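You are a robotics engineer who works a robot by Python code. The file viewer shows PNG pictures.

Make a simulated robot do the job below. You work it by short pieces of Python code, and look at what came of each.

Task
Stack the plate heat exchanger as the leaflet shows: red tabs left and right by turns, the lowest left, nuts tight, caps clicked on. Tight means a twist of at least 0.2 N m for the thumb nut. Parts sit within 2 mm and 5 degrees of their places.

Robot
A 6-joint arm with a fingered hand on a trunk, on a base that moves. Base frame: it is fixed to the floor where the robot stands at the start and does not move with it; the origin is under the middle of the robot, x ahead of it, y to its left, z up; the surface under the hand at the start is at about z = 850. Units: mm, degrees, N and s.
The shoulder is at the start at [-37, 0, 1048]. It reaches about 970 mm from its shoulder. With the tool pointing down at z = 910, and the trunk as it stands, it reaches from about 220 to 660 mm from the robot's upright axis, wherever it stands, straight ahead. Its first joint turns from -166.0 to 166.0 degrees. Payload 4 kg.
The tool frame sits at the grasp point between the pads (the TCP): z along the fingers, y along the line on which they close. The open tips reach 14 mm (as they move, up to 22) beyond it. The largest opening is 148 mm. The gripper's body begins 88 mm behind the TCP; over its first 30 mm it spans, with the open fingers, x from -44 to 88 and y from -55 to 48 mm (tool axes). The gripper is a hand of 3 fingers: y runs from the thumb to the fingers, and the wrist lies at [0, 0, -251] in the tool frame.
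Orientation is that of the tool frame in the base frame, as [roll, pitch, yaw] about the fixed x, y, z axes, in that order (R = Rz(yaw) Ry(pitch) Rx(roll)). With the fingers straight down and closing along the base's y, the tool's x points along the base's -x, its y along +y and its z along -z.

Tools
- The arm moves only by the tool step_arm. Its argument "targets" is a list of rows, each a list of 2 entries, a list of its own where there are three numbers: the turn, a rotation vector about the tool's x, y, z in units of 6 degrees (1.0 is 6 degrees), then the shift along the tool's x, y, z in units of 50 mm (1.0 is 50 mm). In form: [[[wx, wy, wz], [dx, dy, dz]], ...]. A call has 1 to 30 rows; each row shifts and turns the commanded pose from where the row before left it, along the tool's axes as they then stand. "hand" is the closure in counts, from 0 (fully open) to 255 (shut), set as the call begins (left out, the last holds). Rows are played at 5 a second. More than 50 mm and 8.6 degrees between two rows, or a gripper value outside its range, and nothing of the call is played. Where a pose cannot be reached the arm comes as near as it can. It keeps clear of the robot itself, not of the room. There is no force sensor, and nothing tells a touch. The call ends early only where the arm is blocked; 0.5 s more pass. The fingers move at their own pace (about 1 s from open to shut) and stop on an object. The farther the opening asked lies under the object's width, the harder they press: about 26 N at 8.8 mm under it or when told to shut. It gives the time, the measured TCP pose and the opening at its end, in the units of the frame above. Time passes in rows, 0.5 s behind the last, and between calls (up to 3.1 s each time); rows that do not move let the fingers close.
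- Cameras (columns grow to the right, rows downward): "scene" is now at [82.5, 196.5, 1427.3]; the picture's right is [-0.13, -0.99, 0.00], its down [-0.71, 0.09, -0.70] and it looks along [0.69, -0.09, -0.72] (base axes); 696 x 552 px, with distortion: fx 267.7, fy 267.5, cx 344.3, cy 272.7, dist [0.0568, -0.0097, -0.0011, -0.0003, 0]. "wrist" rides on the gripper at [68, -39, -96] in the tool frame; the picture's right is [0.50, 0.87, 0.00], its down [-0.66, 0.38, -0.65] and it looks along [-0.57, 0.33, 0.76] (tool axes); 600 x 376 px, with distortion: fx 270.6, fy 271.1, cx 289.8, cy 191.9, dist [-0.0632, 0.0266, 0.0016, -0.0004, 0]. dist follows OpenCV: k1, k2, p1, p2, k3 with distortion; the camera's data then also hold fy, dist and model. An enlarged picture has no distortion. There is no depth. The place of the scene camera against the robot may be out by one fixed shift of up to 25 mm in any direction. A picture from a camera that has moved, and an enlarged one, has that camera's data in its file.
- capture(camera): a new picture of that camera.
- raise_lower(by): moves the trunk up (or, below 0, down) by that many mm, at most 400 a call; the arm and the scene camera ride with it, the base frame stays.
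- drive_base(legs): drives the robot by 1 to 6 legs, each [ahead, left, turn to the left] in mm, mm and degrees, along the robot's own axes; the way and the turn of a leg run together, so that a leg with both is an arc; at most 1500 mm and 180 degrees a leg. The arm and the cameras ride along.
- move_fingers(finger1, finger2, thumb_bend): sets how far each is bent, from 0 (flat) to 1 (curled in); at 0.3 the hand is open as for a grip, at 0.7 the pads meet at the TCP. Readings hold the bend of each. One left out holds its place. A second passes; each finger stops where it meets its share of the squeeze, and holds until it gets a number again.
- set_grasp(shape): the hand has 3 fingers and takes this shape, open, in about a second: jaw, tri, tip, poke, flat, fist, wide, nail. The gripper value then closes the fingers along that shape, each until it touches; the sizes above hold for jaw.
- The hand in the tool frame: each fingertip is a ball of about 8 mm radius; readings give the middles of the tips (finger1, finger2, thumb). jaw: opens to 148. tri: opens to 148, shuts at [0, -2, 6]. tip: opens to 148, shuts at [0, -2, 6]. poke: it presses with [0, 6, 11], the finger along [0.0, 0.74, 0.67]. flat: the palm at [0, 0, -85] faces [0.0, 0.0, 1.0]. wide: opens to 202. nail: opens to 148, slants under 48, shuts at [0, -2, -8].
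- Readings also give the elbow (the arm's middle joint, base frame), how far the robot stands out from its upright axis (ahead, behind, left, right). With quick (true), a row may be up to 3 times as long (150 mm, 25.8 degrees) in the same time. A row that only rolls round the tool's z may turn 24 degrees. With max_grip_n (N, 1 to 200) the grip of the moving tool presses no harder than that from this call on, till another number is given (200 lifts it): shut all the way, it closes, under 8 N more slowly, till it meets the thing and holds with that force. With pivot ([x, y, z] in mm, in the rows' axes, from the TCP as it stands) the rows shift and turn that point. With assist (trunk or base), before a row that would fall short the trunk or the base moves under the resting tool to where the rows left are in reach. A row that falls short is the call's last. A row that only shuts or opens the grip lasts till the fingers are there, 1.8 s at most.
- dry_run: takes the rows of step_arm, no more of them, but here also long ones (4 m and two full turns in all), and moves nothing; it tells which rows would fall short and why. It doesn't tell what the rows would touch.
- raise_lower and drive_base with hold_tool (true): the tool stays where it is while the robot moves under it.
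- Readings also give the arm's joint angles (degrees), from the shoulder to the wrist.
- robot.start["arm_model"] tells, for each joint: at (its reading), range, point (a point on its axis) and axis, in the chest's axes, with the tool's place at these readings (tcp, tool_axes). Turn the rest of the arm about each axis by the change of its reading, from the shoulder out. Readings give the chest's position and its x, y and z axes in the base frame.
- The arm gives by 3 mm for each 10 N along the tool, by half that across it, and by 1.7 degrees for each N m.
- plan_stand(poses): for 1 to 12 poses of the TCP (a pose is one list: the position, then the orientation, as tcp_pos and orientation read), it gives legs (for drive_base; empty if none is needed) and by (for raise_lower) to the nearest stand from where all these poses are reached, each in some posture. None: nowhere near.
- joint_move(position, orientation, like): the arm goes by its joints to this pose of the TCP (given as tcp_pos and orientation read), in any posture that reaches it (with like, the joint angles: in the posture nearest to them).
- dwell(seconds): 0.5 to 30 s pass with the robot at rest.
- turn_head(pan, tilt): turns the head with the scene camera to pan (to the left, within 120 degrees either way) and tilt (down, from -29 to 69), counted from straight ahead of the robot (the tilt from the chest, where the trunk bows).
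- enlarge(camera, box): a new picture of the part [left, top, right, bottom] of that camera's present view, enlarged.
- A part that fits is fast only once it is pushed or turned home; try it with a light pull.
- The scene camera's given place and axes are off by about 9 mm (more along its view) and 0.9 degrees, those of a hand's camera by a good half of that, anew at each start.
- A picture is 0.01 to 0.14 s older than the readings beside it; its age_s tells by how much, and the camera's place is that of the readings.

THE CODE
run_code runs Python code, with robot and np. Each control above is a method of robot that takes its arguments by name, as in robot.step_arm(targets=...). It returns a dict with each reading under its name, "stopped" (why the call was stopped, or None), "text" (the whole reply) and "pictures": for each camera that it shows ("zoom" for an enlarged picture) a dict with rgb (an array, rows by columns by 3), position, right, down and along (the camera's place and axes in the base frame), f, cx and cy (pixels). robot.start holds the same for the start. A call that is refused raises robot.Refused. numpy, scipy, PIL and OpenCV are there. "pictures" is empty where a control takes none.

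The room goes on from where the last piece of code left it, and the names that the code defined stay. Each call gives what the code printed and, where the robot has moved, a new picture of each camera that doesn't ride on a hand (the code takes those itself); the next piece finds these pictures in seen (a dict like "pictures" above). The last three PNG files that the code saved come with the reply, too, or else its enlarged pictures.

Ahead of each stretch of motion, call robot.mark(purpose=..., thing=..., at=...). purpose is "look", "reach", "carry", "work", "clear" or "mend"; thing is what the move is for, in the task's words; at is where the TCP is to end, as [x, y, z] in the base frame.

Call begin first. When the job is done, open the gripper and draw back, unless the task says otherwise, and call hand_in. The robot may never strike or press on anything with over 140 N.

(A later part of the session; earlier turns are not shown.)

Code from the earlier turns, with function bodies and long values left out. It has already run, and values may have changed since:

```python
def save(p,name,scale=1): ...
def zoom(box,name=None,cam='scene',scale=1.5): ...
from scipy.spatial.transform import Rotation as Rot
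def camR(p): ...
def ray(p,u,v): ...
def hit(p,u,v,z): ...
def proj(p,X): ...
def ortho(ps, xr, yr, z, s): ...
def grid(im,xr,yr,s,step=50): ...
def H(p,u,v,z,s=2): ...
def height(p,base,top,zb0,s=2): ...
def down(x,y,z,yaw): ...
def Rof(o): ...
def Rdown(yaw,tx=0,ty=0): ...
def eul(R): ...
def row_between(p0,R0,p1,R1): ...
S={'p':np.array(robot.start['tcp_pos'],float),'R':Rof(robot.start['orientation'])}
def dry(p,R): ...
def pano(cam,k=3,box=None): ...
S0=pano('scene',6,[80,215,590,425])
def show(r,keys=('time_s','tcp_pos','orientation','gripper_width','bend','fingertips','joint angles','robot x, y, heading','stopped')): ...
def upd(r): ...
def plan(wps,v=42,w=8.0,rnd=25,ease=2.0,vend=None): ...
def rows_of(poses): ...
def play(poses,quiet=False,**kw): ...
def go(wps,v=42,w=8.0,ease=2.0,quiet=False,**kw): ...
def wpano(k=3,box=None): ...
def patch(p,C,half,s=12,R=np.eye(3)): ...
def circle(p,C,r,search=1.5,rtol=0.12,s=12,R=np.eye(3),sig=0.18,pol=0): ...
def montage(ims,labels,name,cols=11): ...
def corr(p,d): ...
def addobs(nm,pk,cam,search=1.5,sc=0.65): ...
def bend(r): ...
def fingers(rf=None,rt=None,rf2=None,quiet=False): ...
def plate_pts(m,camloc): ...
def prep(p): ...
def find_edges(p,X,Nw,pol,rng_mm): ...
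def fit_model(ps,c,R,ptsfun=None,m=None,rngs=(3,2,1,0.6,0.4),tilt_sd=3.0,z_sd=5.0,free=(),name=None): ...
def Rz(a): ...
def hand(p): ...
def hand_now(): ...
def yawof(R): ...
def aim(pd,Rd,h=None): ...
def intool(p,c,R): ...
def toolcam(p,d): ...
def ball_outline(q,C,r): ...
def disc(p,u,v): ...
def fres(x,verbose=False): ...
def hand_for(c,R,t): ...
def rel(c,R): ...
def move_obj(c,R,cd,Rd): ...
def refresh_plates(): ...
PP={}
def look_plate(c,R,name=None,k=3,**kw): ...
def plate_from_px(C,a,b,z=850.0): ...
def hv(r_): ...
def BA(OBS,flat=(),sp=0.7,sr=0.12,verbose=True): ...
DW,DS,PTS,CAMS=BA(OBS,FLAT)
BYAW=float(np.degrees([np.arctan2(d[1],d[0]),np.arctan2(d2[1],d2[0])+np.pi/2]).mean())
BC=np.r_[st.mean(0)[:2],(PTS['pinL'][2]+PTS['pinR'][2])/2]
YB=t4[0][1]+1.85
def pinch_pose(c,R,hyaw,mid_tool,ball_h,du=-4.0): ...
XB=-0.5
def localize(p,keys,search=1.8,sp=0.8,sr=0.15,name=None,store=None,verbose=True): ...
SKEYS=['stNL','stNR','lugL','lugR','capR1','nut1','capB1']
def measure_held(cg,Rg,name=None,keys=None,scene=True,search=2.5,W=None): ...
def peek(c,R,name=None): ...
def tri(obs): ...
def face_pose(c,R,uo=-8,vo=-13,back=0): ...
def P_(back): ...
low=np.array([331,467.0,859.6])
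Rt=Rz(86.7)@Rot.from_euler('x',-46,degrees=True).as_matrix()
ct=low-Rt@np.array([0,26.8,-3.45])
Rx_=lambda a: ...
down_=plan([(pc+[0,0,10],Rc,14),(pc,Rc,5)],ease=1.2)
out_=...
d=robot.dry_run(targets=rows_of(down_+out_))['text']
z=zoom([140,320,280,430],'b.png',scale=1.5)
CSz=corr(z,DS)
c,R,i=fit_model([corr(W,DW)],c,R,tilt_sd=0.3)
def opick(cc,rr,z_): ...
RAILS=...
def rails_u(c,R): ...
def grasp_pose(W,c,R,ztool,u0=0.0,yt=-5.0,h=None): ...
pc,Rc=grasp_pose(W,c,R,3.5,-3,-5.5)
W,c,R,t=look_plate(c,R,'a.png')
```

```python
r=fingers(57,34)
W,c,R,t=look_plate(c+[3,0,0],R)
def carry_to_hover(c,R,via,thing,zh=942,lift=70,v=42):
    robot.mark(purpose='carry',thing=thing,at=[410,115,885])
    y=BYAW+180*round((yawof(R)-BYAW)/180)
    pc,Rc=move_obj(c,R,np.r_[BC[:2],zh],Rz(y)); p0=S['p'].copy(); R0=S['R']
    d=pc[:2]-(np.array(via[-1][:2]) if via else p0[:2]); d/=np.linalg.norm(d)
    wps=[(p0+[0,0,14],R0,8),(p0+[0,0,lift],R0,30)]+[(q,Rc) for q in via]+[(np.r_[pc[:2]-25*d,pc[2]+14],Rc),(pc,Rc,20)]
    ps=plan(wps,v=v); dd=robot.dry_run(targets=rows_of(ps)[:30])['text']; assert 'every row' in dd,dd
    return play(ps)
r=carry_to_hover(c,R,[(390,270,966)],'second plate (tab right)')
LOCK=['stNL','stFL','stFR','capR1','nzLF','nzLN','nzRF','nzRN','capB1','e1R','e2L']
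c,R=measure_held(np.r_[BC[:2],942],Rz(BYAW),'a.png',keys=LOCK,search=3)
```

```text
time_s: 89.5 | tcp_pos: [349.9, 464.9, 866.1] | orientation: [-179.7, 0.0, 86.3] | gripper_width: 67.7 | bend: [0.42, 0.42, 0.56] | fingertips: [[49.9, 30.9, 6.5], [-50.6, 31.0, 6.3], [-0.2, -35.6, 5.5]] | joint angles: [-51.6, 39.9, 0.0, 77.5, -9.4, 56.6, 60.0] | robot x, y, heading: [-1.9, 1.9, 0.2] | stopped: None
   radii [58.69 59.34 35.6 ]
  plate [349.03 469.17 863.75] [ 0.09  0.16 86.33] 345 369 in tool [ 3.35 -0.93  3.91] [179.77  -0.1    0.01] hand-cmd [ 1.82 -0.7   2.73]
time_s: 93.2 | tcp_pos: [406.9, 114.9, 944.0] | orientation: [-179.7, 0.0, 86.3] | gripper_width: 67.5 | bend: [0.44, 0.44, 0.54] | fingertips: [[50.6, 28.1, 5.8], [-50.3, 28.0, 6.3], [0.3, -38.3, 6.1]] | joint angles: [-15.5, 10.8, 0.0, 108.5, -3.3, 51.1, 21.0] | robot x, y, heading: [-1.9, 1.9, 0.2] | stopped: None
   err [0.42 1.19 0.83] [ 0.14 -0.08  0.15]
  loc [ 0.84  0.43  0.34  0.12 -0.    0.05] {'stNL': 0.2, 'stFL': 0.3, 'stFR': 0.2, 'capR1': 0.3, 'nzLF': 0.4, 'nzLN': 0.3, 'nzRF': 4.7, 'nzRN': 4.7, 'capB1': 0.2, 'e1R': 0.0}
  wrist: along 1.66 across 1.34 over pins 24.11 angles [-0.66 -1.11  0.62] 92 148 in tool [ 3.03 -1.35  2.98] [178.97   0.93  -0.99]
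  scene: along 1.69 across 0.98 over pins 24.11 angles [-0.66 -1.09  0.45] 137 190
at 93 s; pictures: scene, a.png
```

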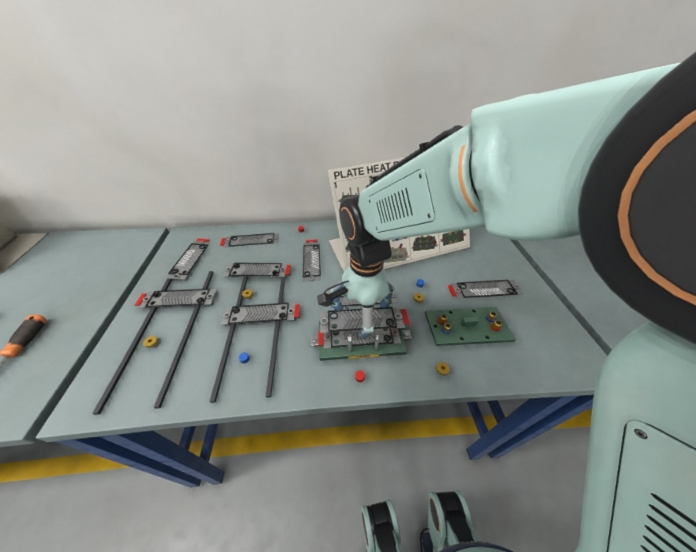

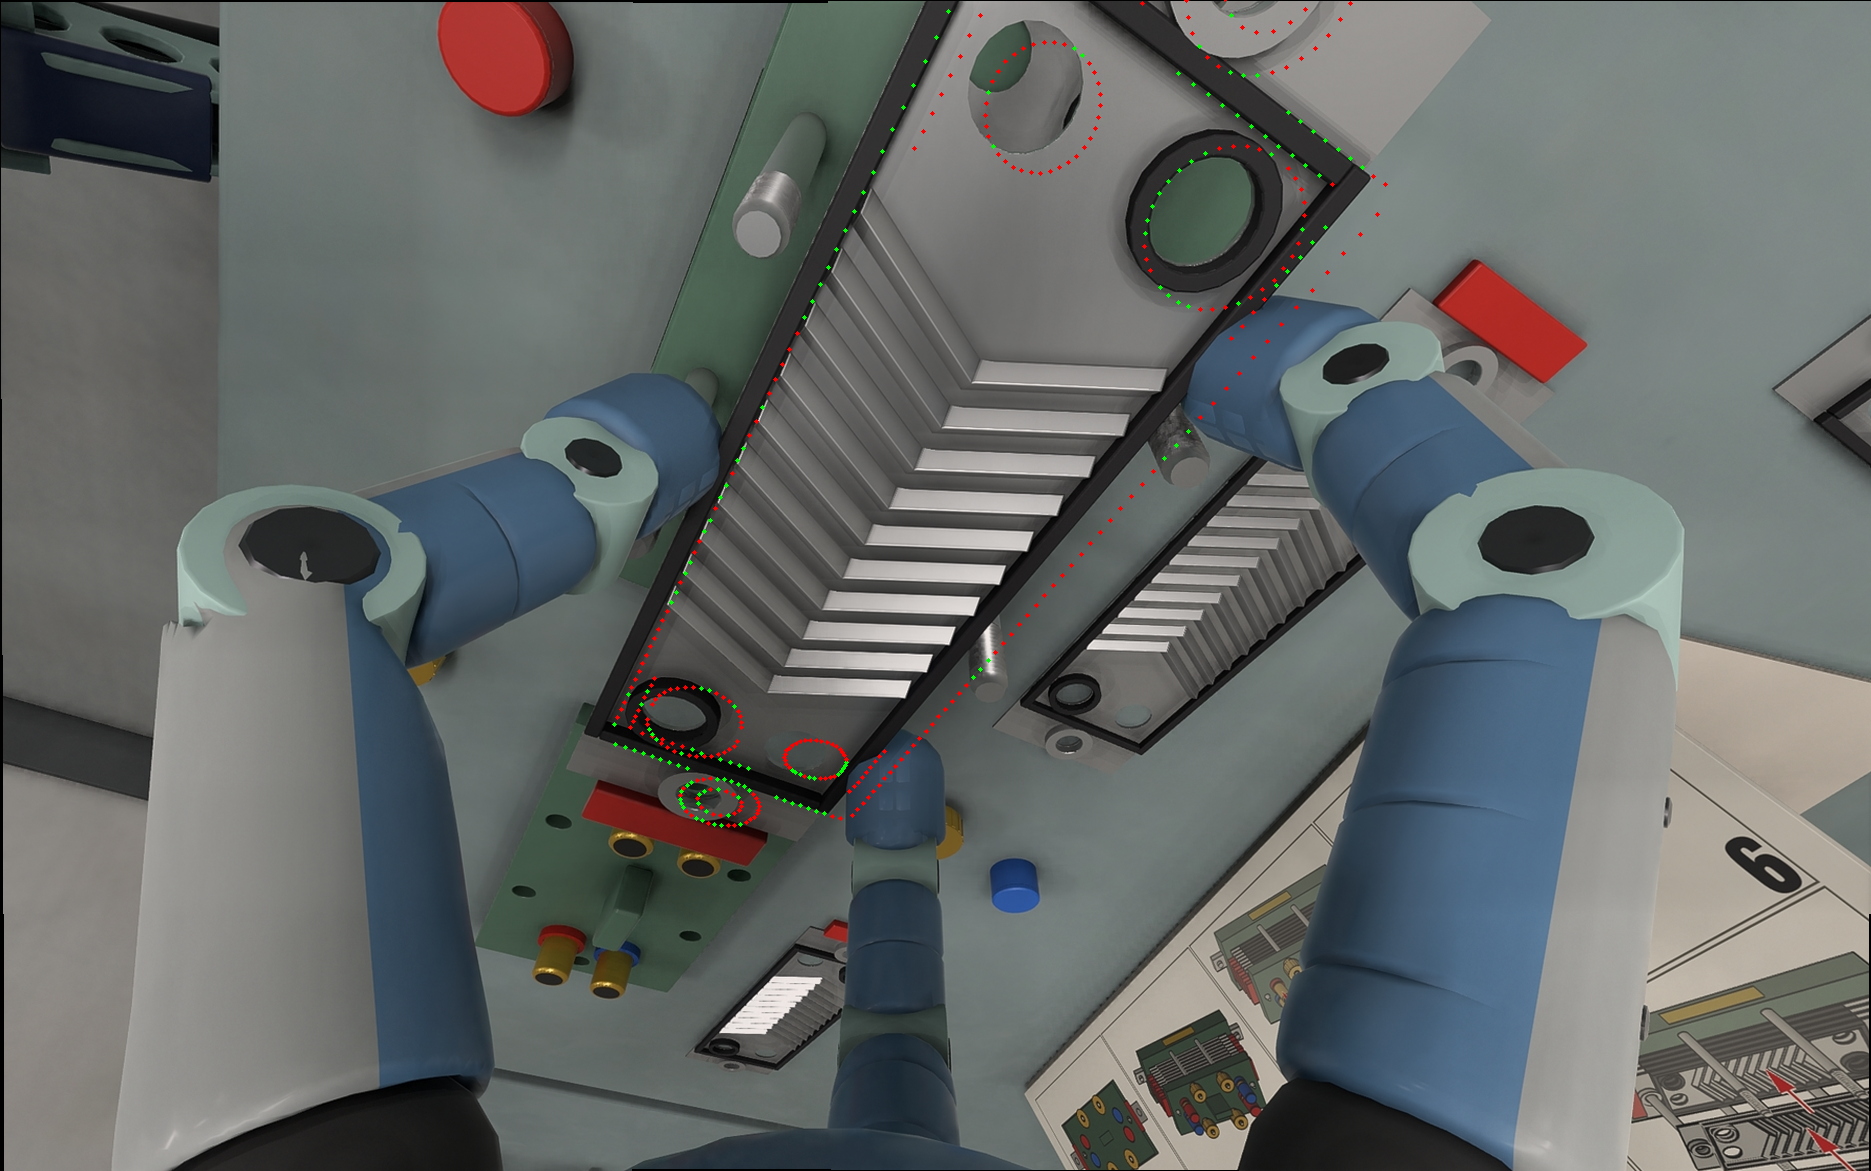

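```python
_fit=fit_model
def fit_best(ps,c,R,name=None,good=0.85,nmin=170,steps=(0,-3,3,-6,6),**kw):
    best=None
    starts=sorted([(a,b,z_) for a in steps for b in steps for z_ in(0,-3,3)],key=lambda s:s[0]**2*1.5+s[1]**2+s[2]**2*2)
    for n,s in enumerate(starts[:40]):
        c2,R2,i=_fit(ps,c+R@np.array(s,float),R,**kw)
        if best is None or i['inl']>best[2]['inl']: best=(c2,R2,i)
        if i['inl']>=nmin and i['inl']>=good*i['n']: break
    else: print('  ** weak fit',best[2]['inl'],best[2]['n'])
    kw['rngs']=(1,0.6,0.4); return _fit(ps,best[0],best[1],name=name,**kw)
def look_plate(c,R,name=None,k=3,**kw):
    W=wpano(k); C=corr(W,DW); c,R,i=fit_best([C],c,R,name=name,**kw); t=intool(W,c,R); h=hand(W)
    print('  plate',c,eul(R),i['inl'],i['n'],'in tool',t[0],eul(t[1]),'hand-cmd',h[0]-S['p']); return W,c,R,t
def measure_held(cg,Rg,name=None,keys=None,scene=True,search=3,W=None):
    W=W or wpano(3); C0=corr(W,DW); c,R,i=fit_best([C0],cg,Rg,tilt_sd=8); t=intool(W,c,R)
    C=localize(C0,keys or LOCK,search=search,sp=1.5,sr=0.2)
    c=C['position']+camR(C)@camR(C0).T@(c-C0['position']); R=camR(C)@camR(C0).T@R
    c,R,i=fit_model([C],c,R,name=name,rngs=(0.6,0.4),tilt_sd=8); print('  wrist:',rel(c,R),i['inl'],i['n'],'in tool',t[0],eul(t[1])); S['ok']=i['inl']>=170 and i['inl']>=0.85*i['n']
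    if scene:
        cs=corr(robot.capture(camera='scene')['pictures']['scene'],DS); uv=proj(cs,np.array([c+R@[a,b,0]+[0,0,z_] for a in(-125,125) for b in(-45,45) for z_ in(0,850-c[2])]))
        Sp=pano('scene',6,[*uv.min(0),*uv.max(0)]); CS=localize(corr(Sp,DS),SKEYS,search=2,sp=1,sr=0.1,verbose=False)
        c2,R2,i2=fit_model([CS],c,R,rngs=(1.5,1,0.6,0.4),z_sd=0.05,tilt_sd=0.1); print('  scene:',rel(c2,R2),i2['inl'],i2['n']); S['CS']=CS
        S['ok']=S['ok'] and np.linalg.norm(c2-c)<0.8
    S['W']=W; S['C']=C; S['t']=t
    return c,R
c,R=measure_held(np.r_[BC[:2],942],Rz(BYAW),W=S['W']); assert S['ok']
def to_tips(c,R,z=923.5):
    y=BYAW+180*round((yawof(R)-BYAW)/180); pc,Rc=move_obj(c,R,np.r_[BC[:2],z],Rz(y)); p0=S['p'].copy()
    return go([(np.r_[pc[:2],(p0[2]+pc[2])/2],Rc,8),(pc,Rc,8)],ease=1.5)
r=to_tips(c,R)
c,R=measure_held(np.r_[BC[:2],923.5],Rz(BYAW),'a.png')
```

```text
loc [ 0.84  0.43  0.34  0.12 -0.    0.05] {'stNL': 0.2, 'stFL': 0.3, 'stFR': 0.2, 'capR1': 0.3, 'nzLF': 0.4, 'nzLN': 0.3, 'nzRF': 4.7, 'nzRN': 4.7, 'capB1': 0.2, 'e1R': 0.0}
  wrist: along 2.01 across 4.82 over pins 23.04 angles [ 0.19 -0.08 -0.4 ] 345 353 in tool [ 3.36 -4.8   4.06] [179.88  -0.08   0.02]
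  scene: along 1.87 across 4.98 over pins 23.05 angles [ 0.19 -0.05 -0.39] 402 410
time_s: 94.3 | tcp_pos: [413.1, 111.5, 926.0] | orientation: [179.9, 0.0, 86.9] | gripper_width: 67.4 | bend: [0.44, 0.44, 0.54] | fingertips: [[50.6, 28.1, 5.8], [-50.3, 28.0, 6.3], [0.3, -38.3, 6.1]] | joint angles: [-15.1, 12.6, 0.0, 109.1, -3.7, 48.3, 20.4] | robot x, y, heading: [-1.9, 1.9, 0.2] | stopped: None
   err [ 1.89  0.04 -0.41] [-0.08  0.   -0.05]
  loc [-1.86 -0.07 -0.17  0.19 -0.    0.05] {'stNL': 0.5, 'stFL': 0.6, 'stFR': 0.1, 'capR1': 0.7, 'nzLF': 0.5, 'nzLN': 0.3, 'nzRF': 5.1, 'nzRN': 5.1, 'capB1': 0.1, 'e1R': 0.1, 'e2L': 0.7}
  wrist: along -0.14 across -0.31 over pins 6.31 angles [-0.35  0.06  0.09] 350 360 in tool [ 3.36 -4.8   4.1 ] [179.85  -0.1    0.02]
  scene: along -0.37 across -0.32 over pins 6.32 angles [-0.35  0.08  0.09] 405 416
at 94 s; pictures: scene, a.png
```

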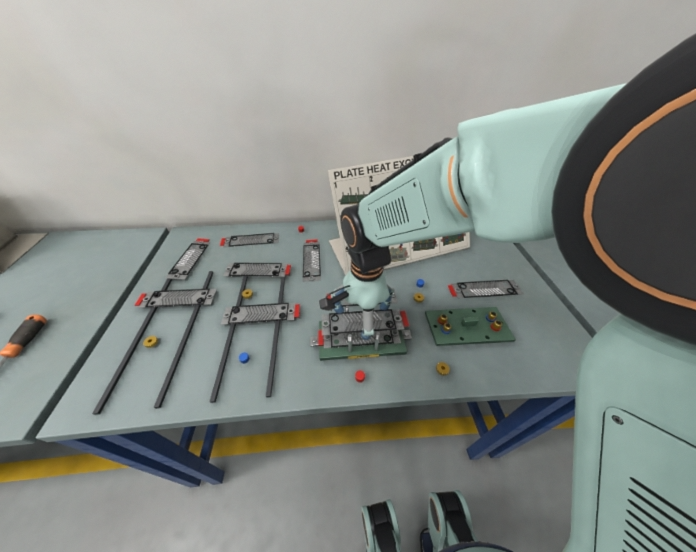

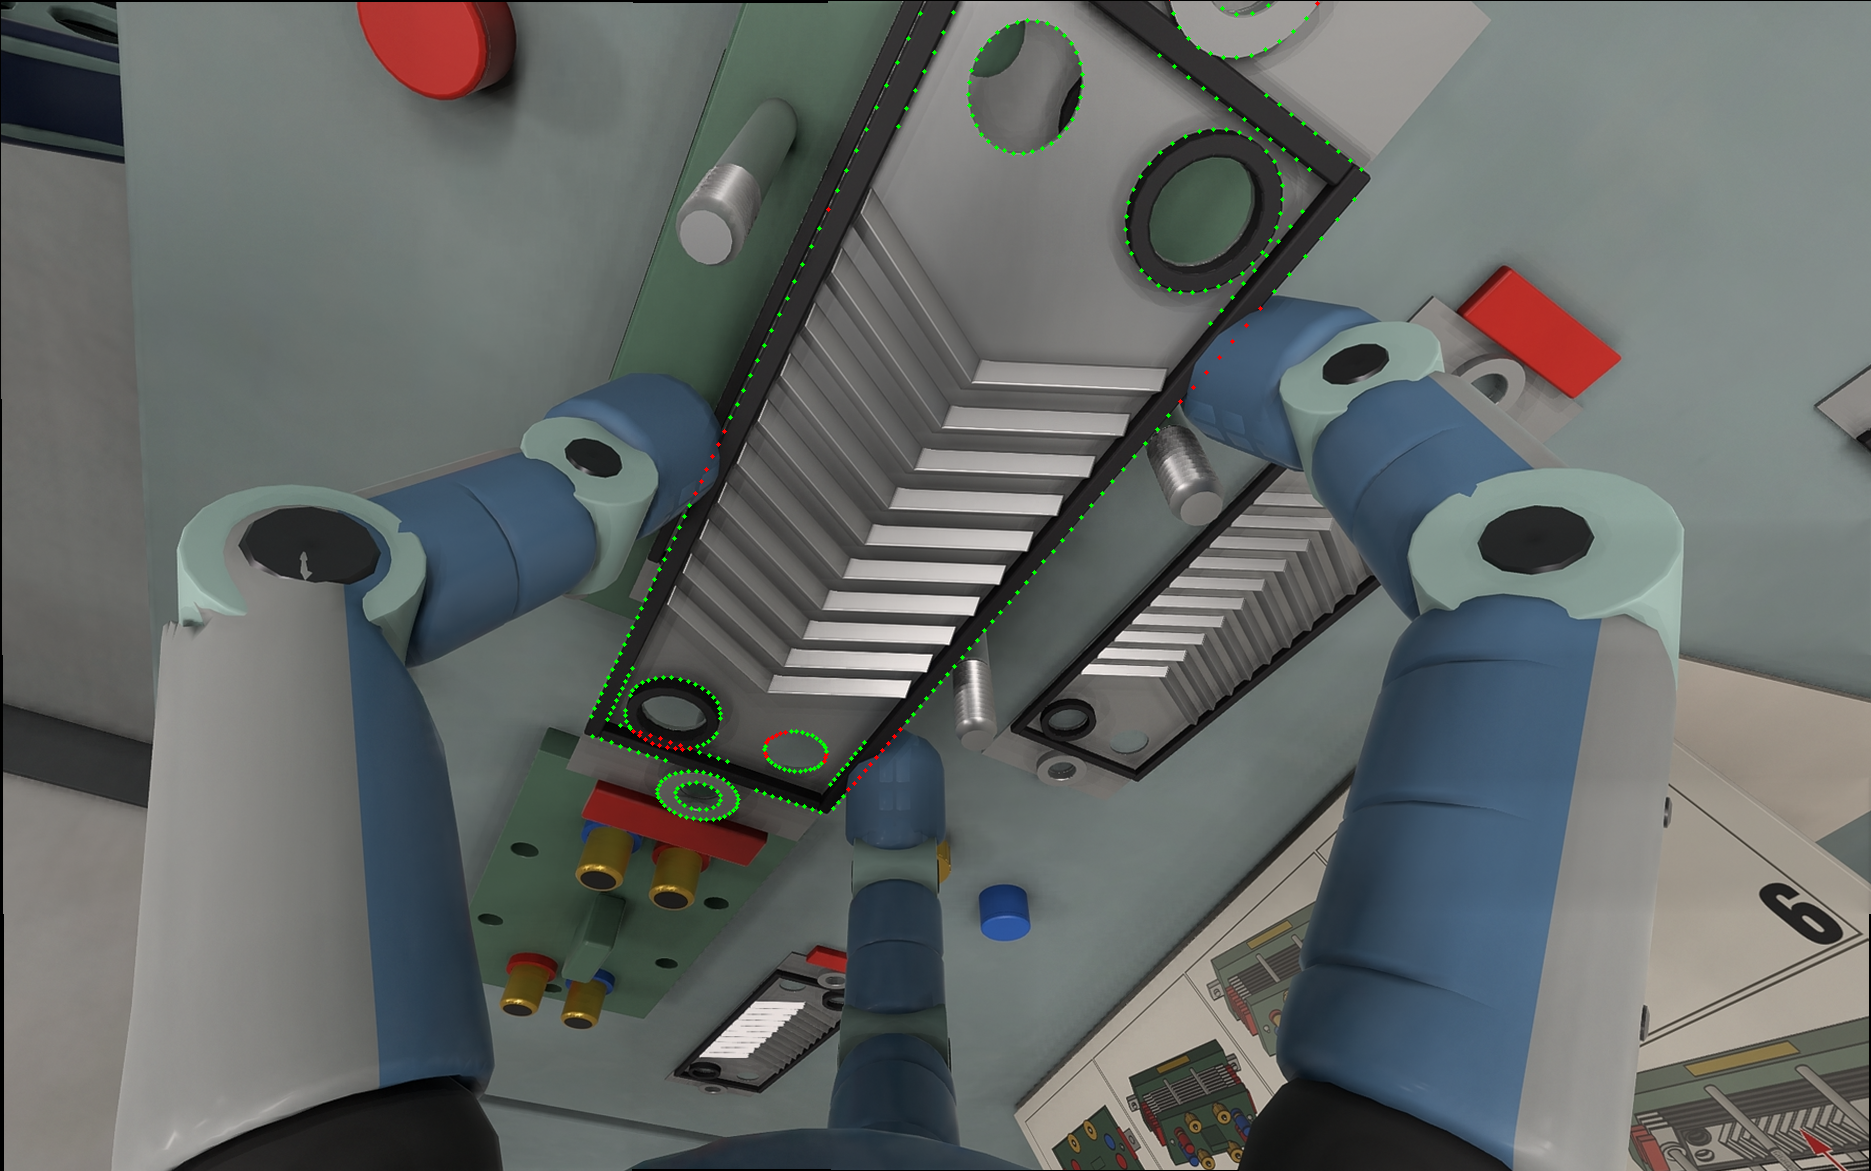

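```python
import inspect
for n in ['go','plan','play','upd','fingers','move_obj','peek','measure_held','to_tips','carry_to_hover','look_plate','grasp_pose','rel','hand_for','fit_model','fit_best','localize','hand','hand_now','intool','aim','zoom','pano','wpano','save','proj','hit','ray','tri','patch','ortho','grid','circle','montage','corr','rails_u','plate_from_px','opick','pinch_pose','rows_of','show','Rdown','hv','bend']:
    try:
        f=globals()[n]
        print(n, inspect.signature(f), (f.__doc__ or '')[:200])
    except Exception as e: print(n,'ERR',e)
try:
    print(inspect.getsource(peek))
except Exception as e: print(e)
print(c,eul(R)); print({k:v for k,v in S.items() if k not in('W','C','CS')})
```

```text
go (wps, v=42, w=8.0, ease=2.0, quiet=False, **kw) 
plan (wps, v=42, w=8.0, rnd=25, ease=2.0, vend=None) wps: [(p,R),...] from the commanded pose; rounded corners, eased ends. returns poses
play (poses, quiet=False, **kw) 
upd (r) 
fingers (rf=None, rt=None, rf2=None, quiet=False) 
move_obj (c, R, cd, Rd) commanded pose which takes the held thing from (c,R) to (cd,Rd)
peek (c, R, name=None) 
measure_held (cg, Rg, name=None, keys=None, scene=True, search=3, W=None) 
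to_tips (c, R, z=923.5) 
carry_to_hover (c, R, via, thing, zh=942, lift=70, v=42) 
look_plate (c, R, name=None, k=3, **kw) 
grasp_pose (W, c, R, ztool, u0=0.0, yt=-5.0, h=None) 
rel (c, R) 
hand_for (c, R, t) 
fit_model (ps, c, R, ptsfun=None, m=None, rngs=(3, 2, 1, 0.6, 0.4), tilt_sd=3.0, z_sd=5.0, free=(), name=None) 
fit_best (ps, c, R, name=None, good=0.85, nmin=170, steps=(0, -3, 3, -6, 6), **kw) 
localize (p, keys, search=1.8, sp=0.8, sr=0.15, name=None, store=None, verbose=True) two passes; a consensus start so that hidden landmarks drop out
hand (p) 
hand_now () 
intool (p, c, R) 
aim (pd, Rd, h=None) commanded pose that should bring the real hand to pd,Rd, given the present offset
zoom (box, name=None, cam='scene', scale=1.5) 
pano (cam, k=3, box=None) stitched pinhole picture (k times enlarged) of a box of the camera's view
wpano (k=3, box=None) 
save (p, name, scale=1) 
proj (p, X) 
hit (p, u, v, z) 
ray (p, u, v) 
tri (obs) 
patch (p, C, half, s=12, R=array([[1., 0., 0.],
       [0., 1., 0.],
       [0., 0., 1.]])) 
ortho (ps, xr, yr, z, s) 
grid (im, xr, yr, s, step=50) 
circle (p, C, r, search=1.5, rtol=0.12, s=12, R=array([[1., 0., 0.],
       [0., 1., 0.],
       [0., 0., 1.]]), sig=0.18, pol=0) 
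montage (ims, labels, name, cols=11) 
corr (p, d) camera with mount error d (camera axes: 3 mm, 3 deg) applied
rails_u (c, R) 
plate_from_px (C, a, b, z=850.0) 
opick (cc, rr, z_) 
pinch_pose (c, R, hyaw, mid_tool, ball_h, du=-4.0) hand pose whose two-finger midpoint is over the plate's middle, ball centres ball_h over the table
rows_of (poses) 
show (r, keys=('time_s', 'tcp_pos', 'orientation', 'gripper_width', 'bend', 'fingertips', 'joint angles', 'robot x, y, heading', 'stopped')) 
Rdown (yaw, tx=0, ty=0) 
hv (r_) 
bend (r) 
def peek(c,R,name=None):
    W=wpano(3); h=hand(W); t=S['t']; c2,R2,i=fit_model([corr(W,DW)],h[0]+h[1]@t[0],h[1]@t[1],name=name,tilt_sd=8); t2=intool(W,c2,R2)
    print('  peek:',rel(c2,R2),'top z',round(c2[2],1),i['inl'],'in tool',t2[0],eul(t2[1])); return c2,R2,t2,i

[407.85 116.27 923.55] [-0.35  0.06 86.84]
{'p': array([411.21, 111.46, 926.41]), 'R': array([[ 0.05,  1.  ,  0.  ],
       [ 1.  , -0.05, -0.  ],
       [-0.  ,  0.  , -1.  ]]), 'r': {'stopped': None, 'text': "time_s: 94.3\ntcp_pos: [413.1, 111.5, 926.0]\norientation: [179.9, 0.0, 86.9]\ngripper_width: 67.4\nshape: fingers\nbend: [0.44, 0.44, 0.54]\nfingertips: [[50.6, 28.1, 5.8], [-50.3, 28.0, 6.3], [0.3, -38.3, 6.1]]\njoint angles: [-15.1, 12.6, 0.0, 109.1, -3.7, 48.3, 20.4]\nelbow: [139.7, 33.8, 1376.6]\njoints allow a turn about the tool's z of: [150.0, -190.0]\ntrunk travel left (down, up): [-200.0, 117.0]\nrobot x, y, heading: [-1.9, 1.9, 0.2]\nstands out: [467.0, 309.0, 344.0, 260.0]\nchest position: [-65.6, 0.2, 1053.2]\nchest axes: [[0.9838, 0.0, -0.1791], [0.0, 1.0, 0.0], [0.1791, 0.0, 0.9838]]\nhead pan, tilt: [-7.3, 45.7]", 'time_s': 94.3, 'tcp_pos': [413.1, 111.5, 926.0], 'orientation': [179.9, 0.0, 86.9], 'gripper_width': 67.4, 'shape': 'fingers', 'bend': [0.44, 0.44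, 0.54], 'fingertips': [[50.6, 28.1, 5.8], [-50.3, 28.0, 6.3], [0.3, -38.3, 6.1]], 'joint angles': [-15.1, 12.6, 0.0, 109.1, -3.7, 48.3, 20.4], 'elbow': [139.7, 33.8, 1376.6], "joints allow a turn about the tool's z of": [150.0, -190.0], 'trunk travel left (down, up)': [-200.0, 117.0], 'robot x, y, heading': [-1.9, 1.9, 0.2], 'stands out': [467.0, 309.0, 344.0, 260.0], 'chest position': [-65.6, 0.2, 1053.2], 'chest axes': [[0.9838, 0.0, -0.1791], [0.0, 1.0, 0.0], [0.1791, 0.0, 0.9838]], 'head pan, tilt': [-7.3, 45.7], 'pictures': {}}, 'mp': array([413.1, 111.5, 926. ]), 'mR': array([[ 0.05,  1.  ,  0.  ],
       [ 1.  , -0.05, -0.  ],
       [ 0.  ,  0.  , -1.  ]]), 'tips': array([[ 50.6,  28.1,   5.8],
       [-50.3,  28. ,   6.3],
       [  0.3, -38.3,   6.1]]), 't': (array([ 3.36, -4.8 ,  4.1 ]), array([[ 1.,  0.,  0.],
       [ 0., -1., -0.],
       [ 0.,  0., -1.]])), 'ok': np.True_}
at 94 s; pictures: none, as the robot has not moved
```

```python
robot.mark(purpose='carry',thing='second plate',at=[413,111.5,882])
pc,Rc=move_obj(c,R,np.r_[BC[:2],911.5],Rz(BYAW)); p0=S['p'].copy()
print(pc-p0)
r=go([(np.r_[pc[:2],p0[2]-1.5],Rc,3),(pc,Rc,6)],ease=1.2)
c2,R2,t2,i=peek(c,R,'a.png')
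```

```text
[ -0.29   0.15 -12.08]
time_s: 95.4 | tcp_pos: [411.2, 112.3, 914.6] | orientation: [-179.7, 0.0, 86.9] | gripper_width: 67.4 | bend: [0.44, 0.44, 0.54] | fingertips: [[50.6, 28.1, 5.8], [-48.8, 26.8, 5.7], [0.3, -38.3, 6.1]] | joint angles: [-14.9, 13.9, 0.0, 109.3, -3.5, 47.1, 20.2] | robot x, y, heading: [-1.9, 1.9, 0.2] | stopped: None
   err [0.29 0.69 0.27] [-0.02 -0.06 -0.14]
  peek: along -0.62 across 0.19 over pins -7.90 angles [0.23 0.15 0.1 ] top z 909.3 343 in tool [ 3.35 -4.81  4.1 ] [179.86  -0.09   0.03]
at 95 s; pictures: scene, a.png
```

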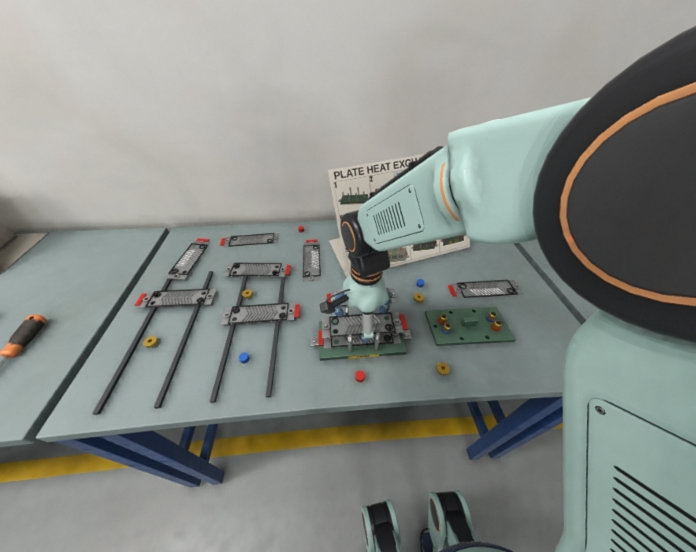

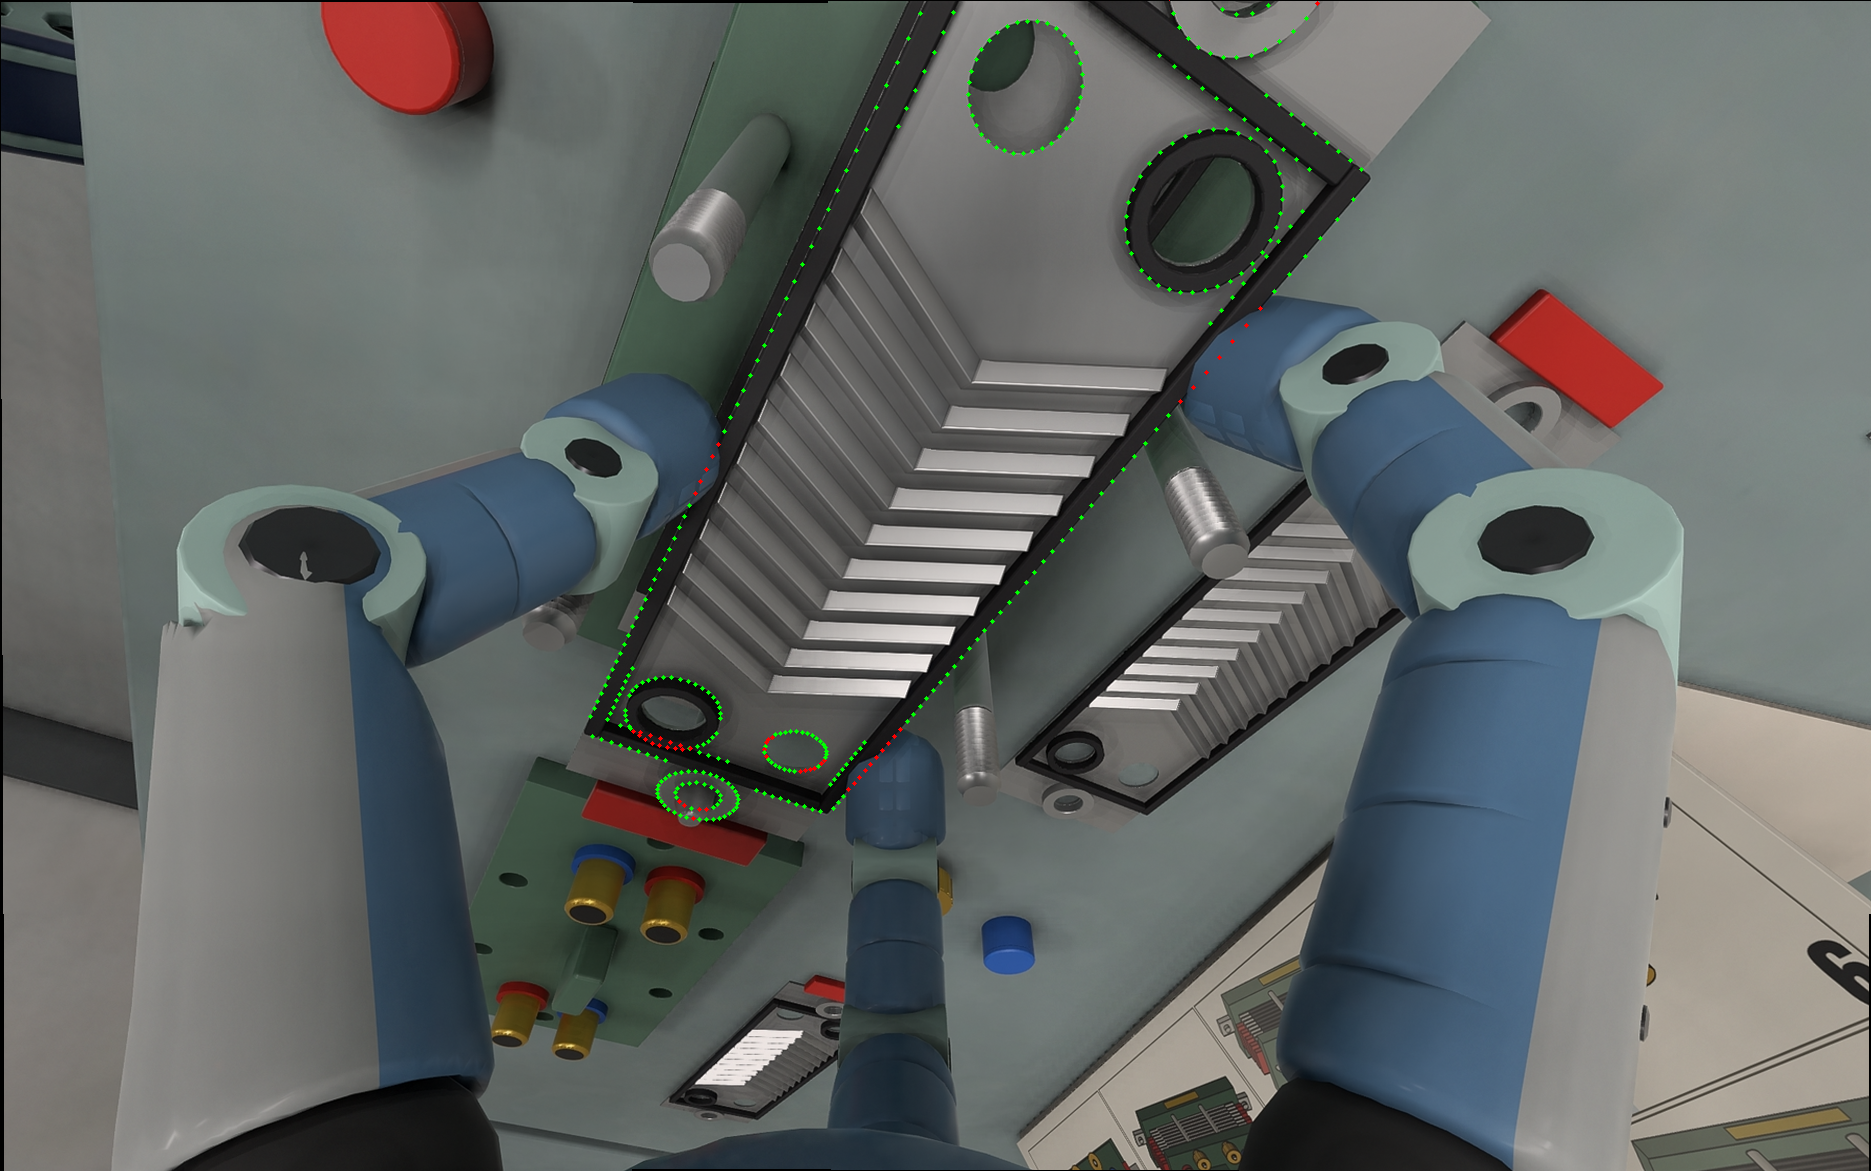

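```python
p0=S['p'].copy()
r=go([(p0+[0,0,-32],S['R'],12)],ease=1.5)
c2,R2,t2,i=peek(c,R,'a.png')
```

```text
time_s: 96.7 | tcp_pos: [411.6, 110.9, 882.8] | orientation: [-179.7, 0.0, 86.9] | gripper_width: 67.4 | bend: [0.44, 0.44, 0.54] | fingertips: [[50.6, 28.1, 5.8], [-48.8, 26.8, 5.7], [0.3, -38.3, 6.1]] | joint angles: [-14.6, 16.9, 0.0, 110.9, -3.7, 42.5, 20.3] | robot x, y, heading: [-1.9, 1.9, 0.2] | stopped: None
   err [ 0.69 -0.71  0.47] [-0.02 -0.06 -0.14]
  peek: along -1.06 across 1.13 over pins -38.96 angles [0.06 0.13 0.12] top z 878.3 338 in tool [ 3.35 -4.81  4.13] [179.83  -0.08   0.02]
at 97 s; pictures: scene, a.png
```

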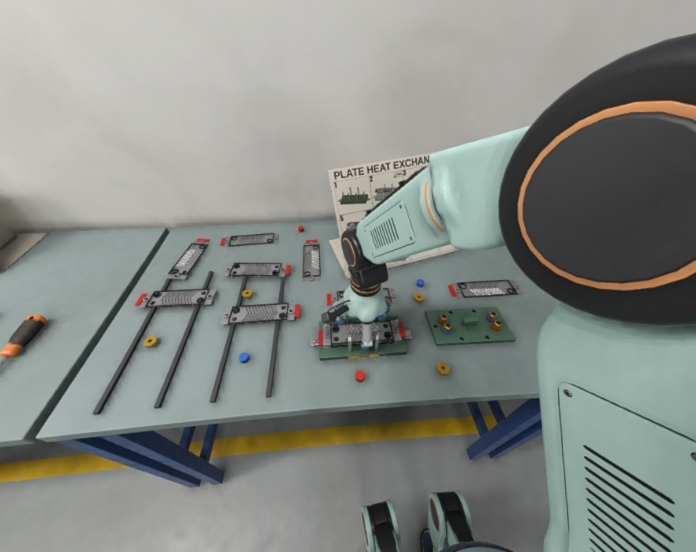

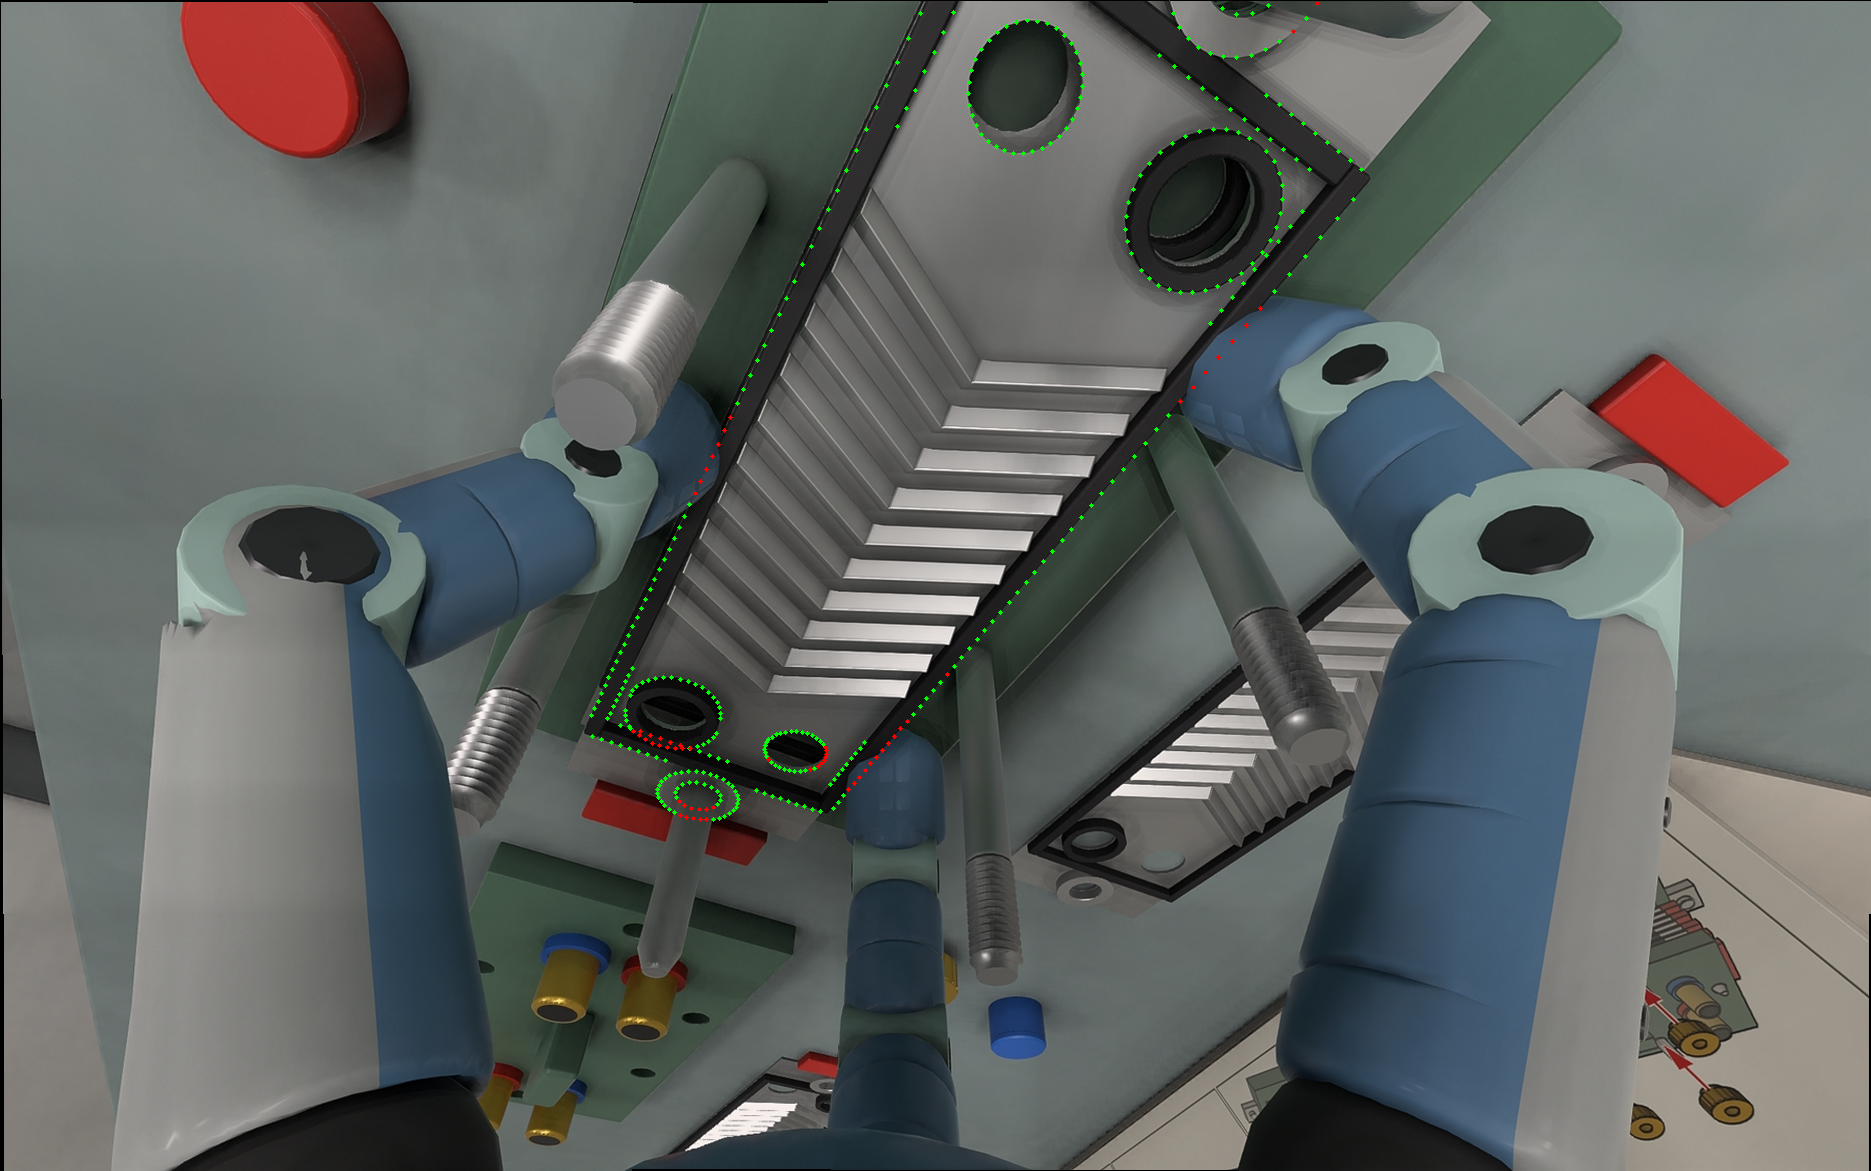

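```python
robot.mark(purpose='clear',thing='second plate',at=[411,111,960])
fingers(72,42)
cB,RB=PP['B']; print(cB,eul(RB))
pg,Rg=grasp_pose(None,cB,RB,10.5,u0=0,yt=-1.5,h=hand_now()); print(pg,eul(Rg))
p0=S['p'].copy()
robot.mark(purpose='reach',thing='third plate',at=[532,86,864])
wps=[(np.r_[p0[:2],966],S['R'],30),(np.r_[pg[:2],966],Rg),(pg+[0,0,35],Rg,30)]
ps=plan(wps,ease=1.5); print(np.array([p for p,_ in ps])); print(robot.dry_run(targets=rows_of(ps))['text'])
```

```text
time_s: 98.0 | tcp_pos: [411.6, 110.9, 882.9] | orientation: [-179.7, 0.0, 86.9] | gripper_width: 81.7 | bend: [0.38, 0.37, 0.51] | fingertips: [[58.9, 34.2, 4.6], [-60.3, 34.6, 6.1], [-0.3, -43.0, 6.4]] | joint angles: [-14.6, 16.9, 0.0, 110.9, -3.7, 42.5, 20.3] | robot x, y, heading: [-1.9, 1.9, 0.2] | stopped: None
   radii [68.11 69.52 43.  ]
[532.16  86.31 853.46] [ 0.    0.   86.71]
[533.32  86.53 863.88] [-179.88   -0.1    86.57]
[[410.91 111.61 891.56]
 [410.91 111.61 917.07]
 [410.96 111.6  945.42]
 [424.85 108.76 963.63]
 [460.38 101.47 966.  ]
 [500.17  93.32 966.  ]
 [528.22  87.57 958.17]
 [533.32  86.53 933.56]
 [533.32  86.53 908.09]
 [533.32  86.53 898.88]]
every row is in reach
fingertips at the last pose, as now bent (base frame): [[571.0, 144.0, 895.0], [564.0, 26.0, 894.0], [491.0, 90.0, 894.0]]
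at 98 s; pictures: scene
```

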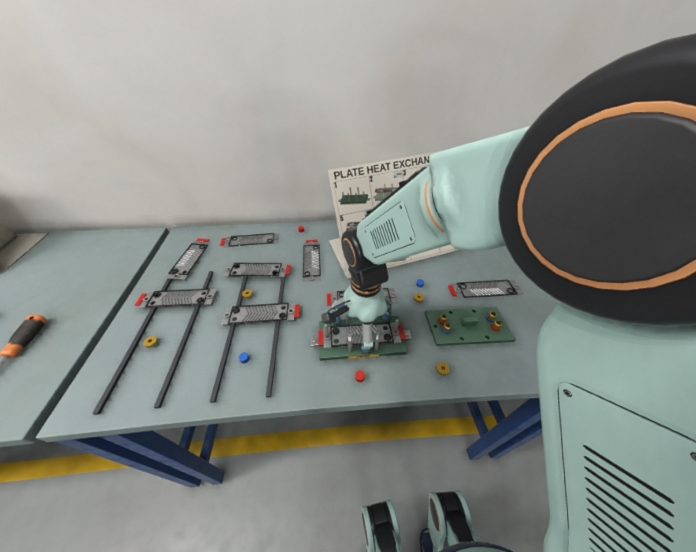

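```python
W=wpano(3); c2,R2,i=fit_best([corr(W,DW)],np.r_[BC[:2],871],Rz(BYAW+180*round((yawof(R)-BYAW)/180)),name='a.png'); print(rel(c2,R2),c2[2],i['inl'],i['n'])
if abs(c2[2]-871)<2.5 and i['inl']>150:
    r=play(ps)
    W,c,R,t=look_plate(cB,RB,'b.png')
```

```text
along -0.83 across 1.57 over pins -46.58 angles [ 0.02  0.12 -0.07] 870.6662666629168 367 370
time_s: 100.5 | tcp_pos: [532.9, 86.8, 900.7] | orientation: [-179.7, 0.0, 86.9] | gripper_width: 84.5 | bend: [0.35, 0.35, 0.5] | fingertips: [[61.4, 36.0, 6.3], [-63.4, 35.9, 5.6], [-0.3, -40.9, 5.7]] | joint angles: [-9.1, 29.8, 0.0, 83.5, -1.9, 56.8, 13.1] | robot x, y, heading: [-1.9, 1.9, 0.2] | stopped: None
   err [-0.42  0.27  1.82] [ 0.18 -0.1  -0.33]
  plate [531.72  85.69 853.01] [ 0.3   0.02 86.76] 397 400 in tool [-1.03 -1.61 46.33] [179.96   0.03   0.16] hand-cmd [0.34 0.13 0.45]
at 100 s; pictures: scene, a.png, b.png
```

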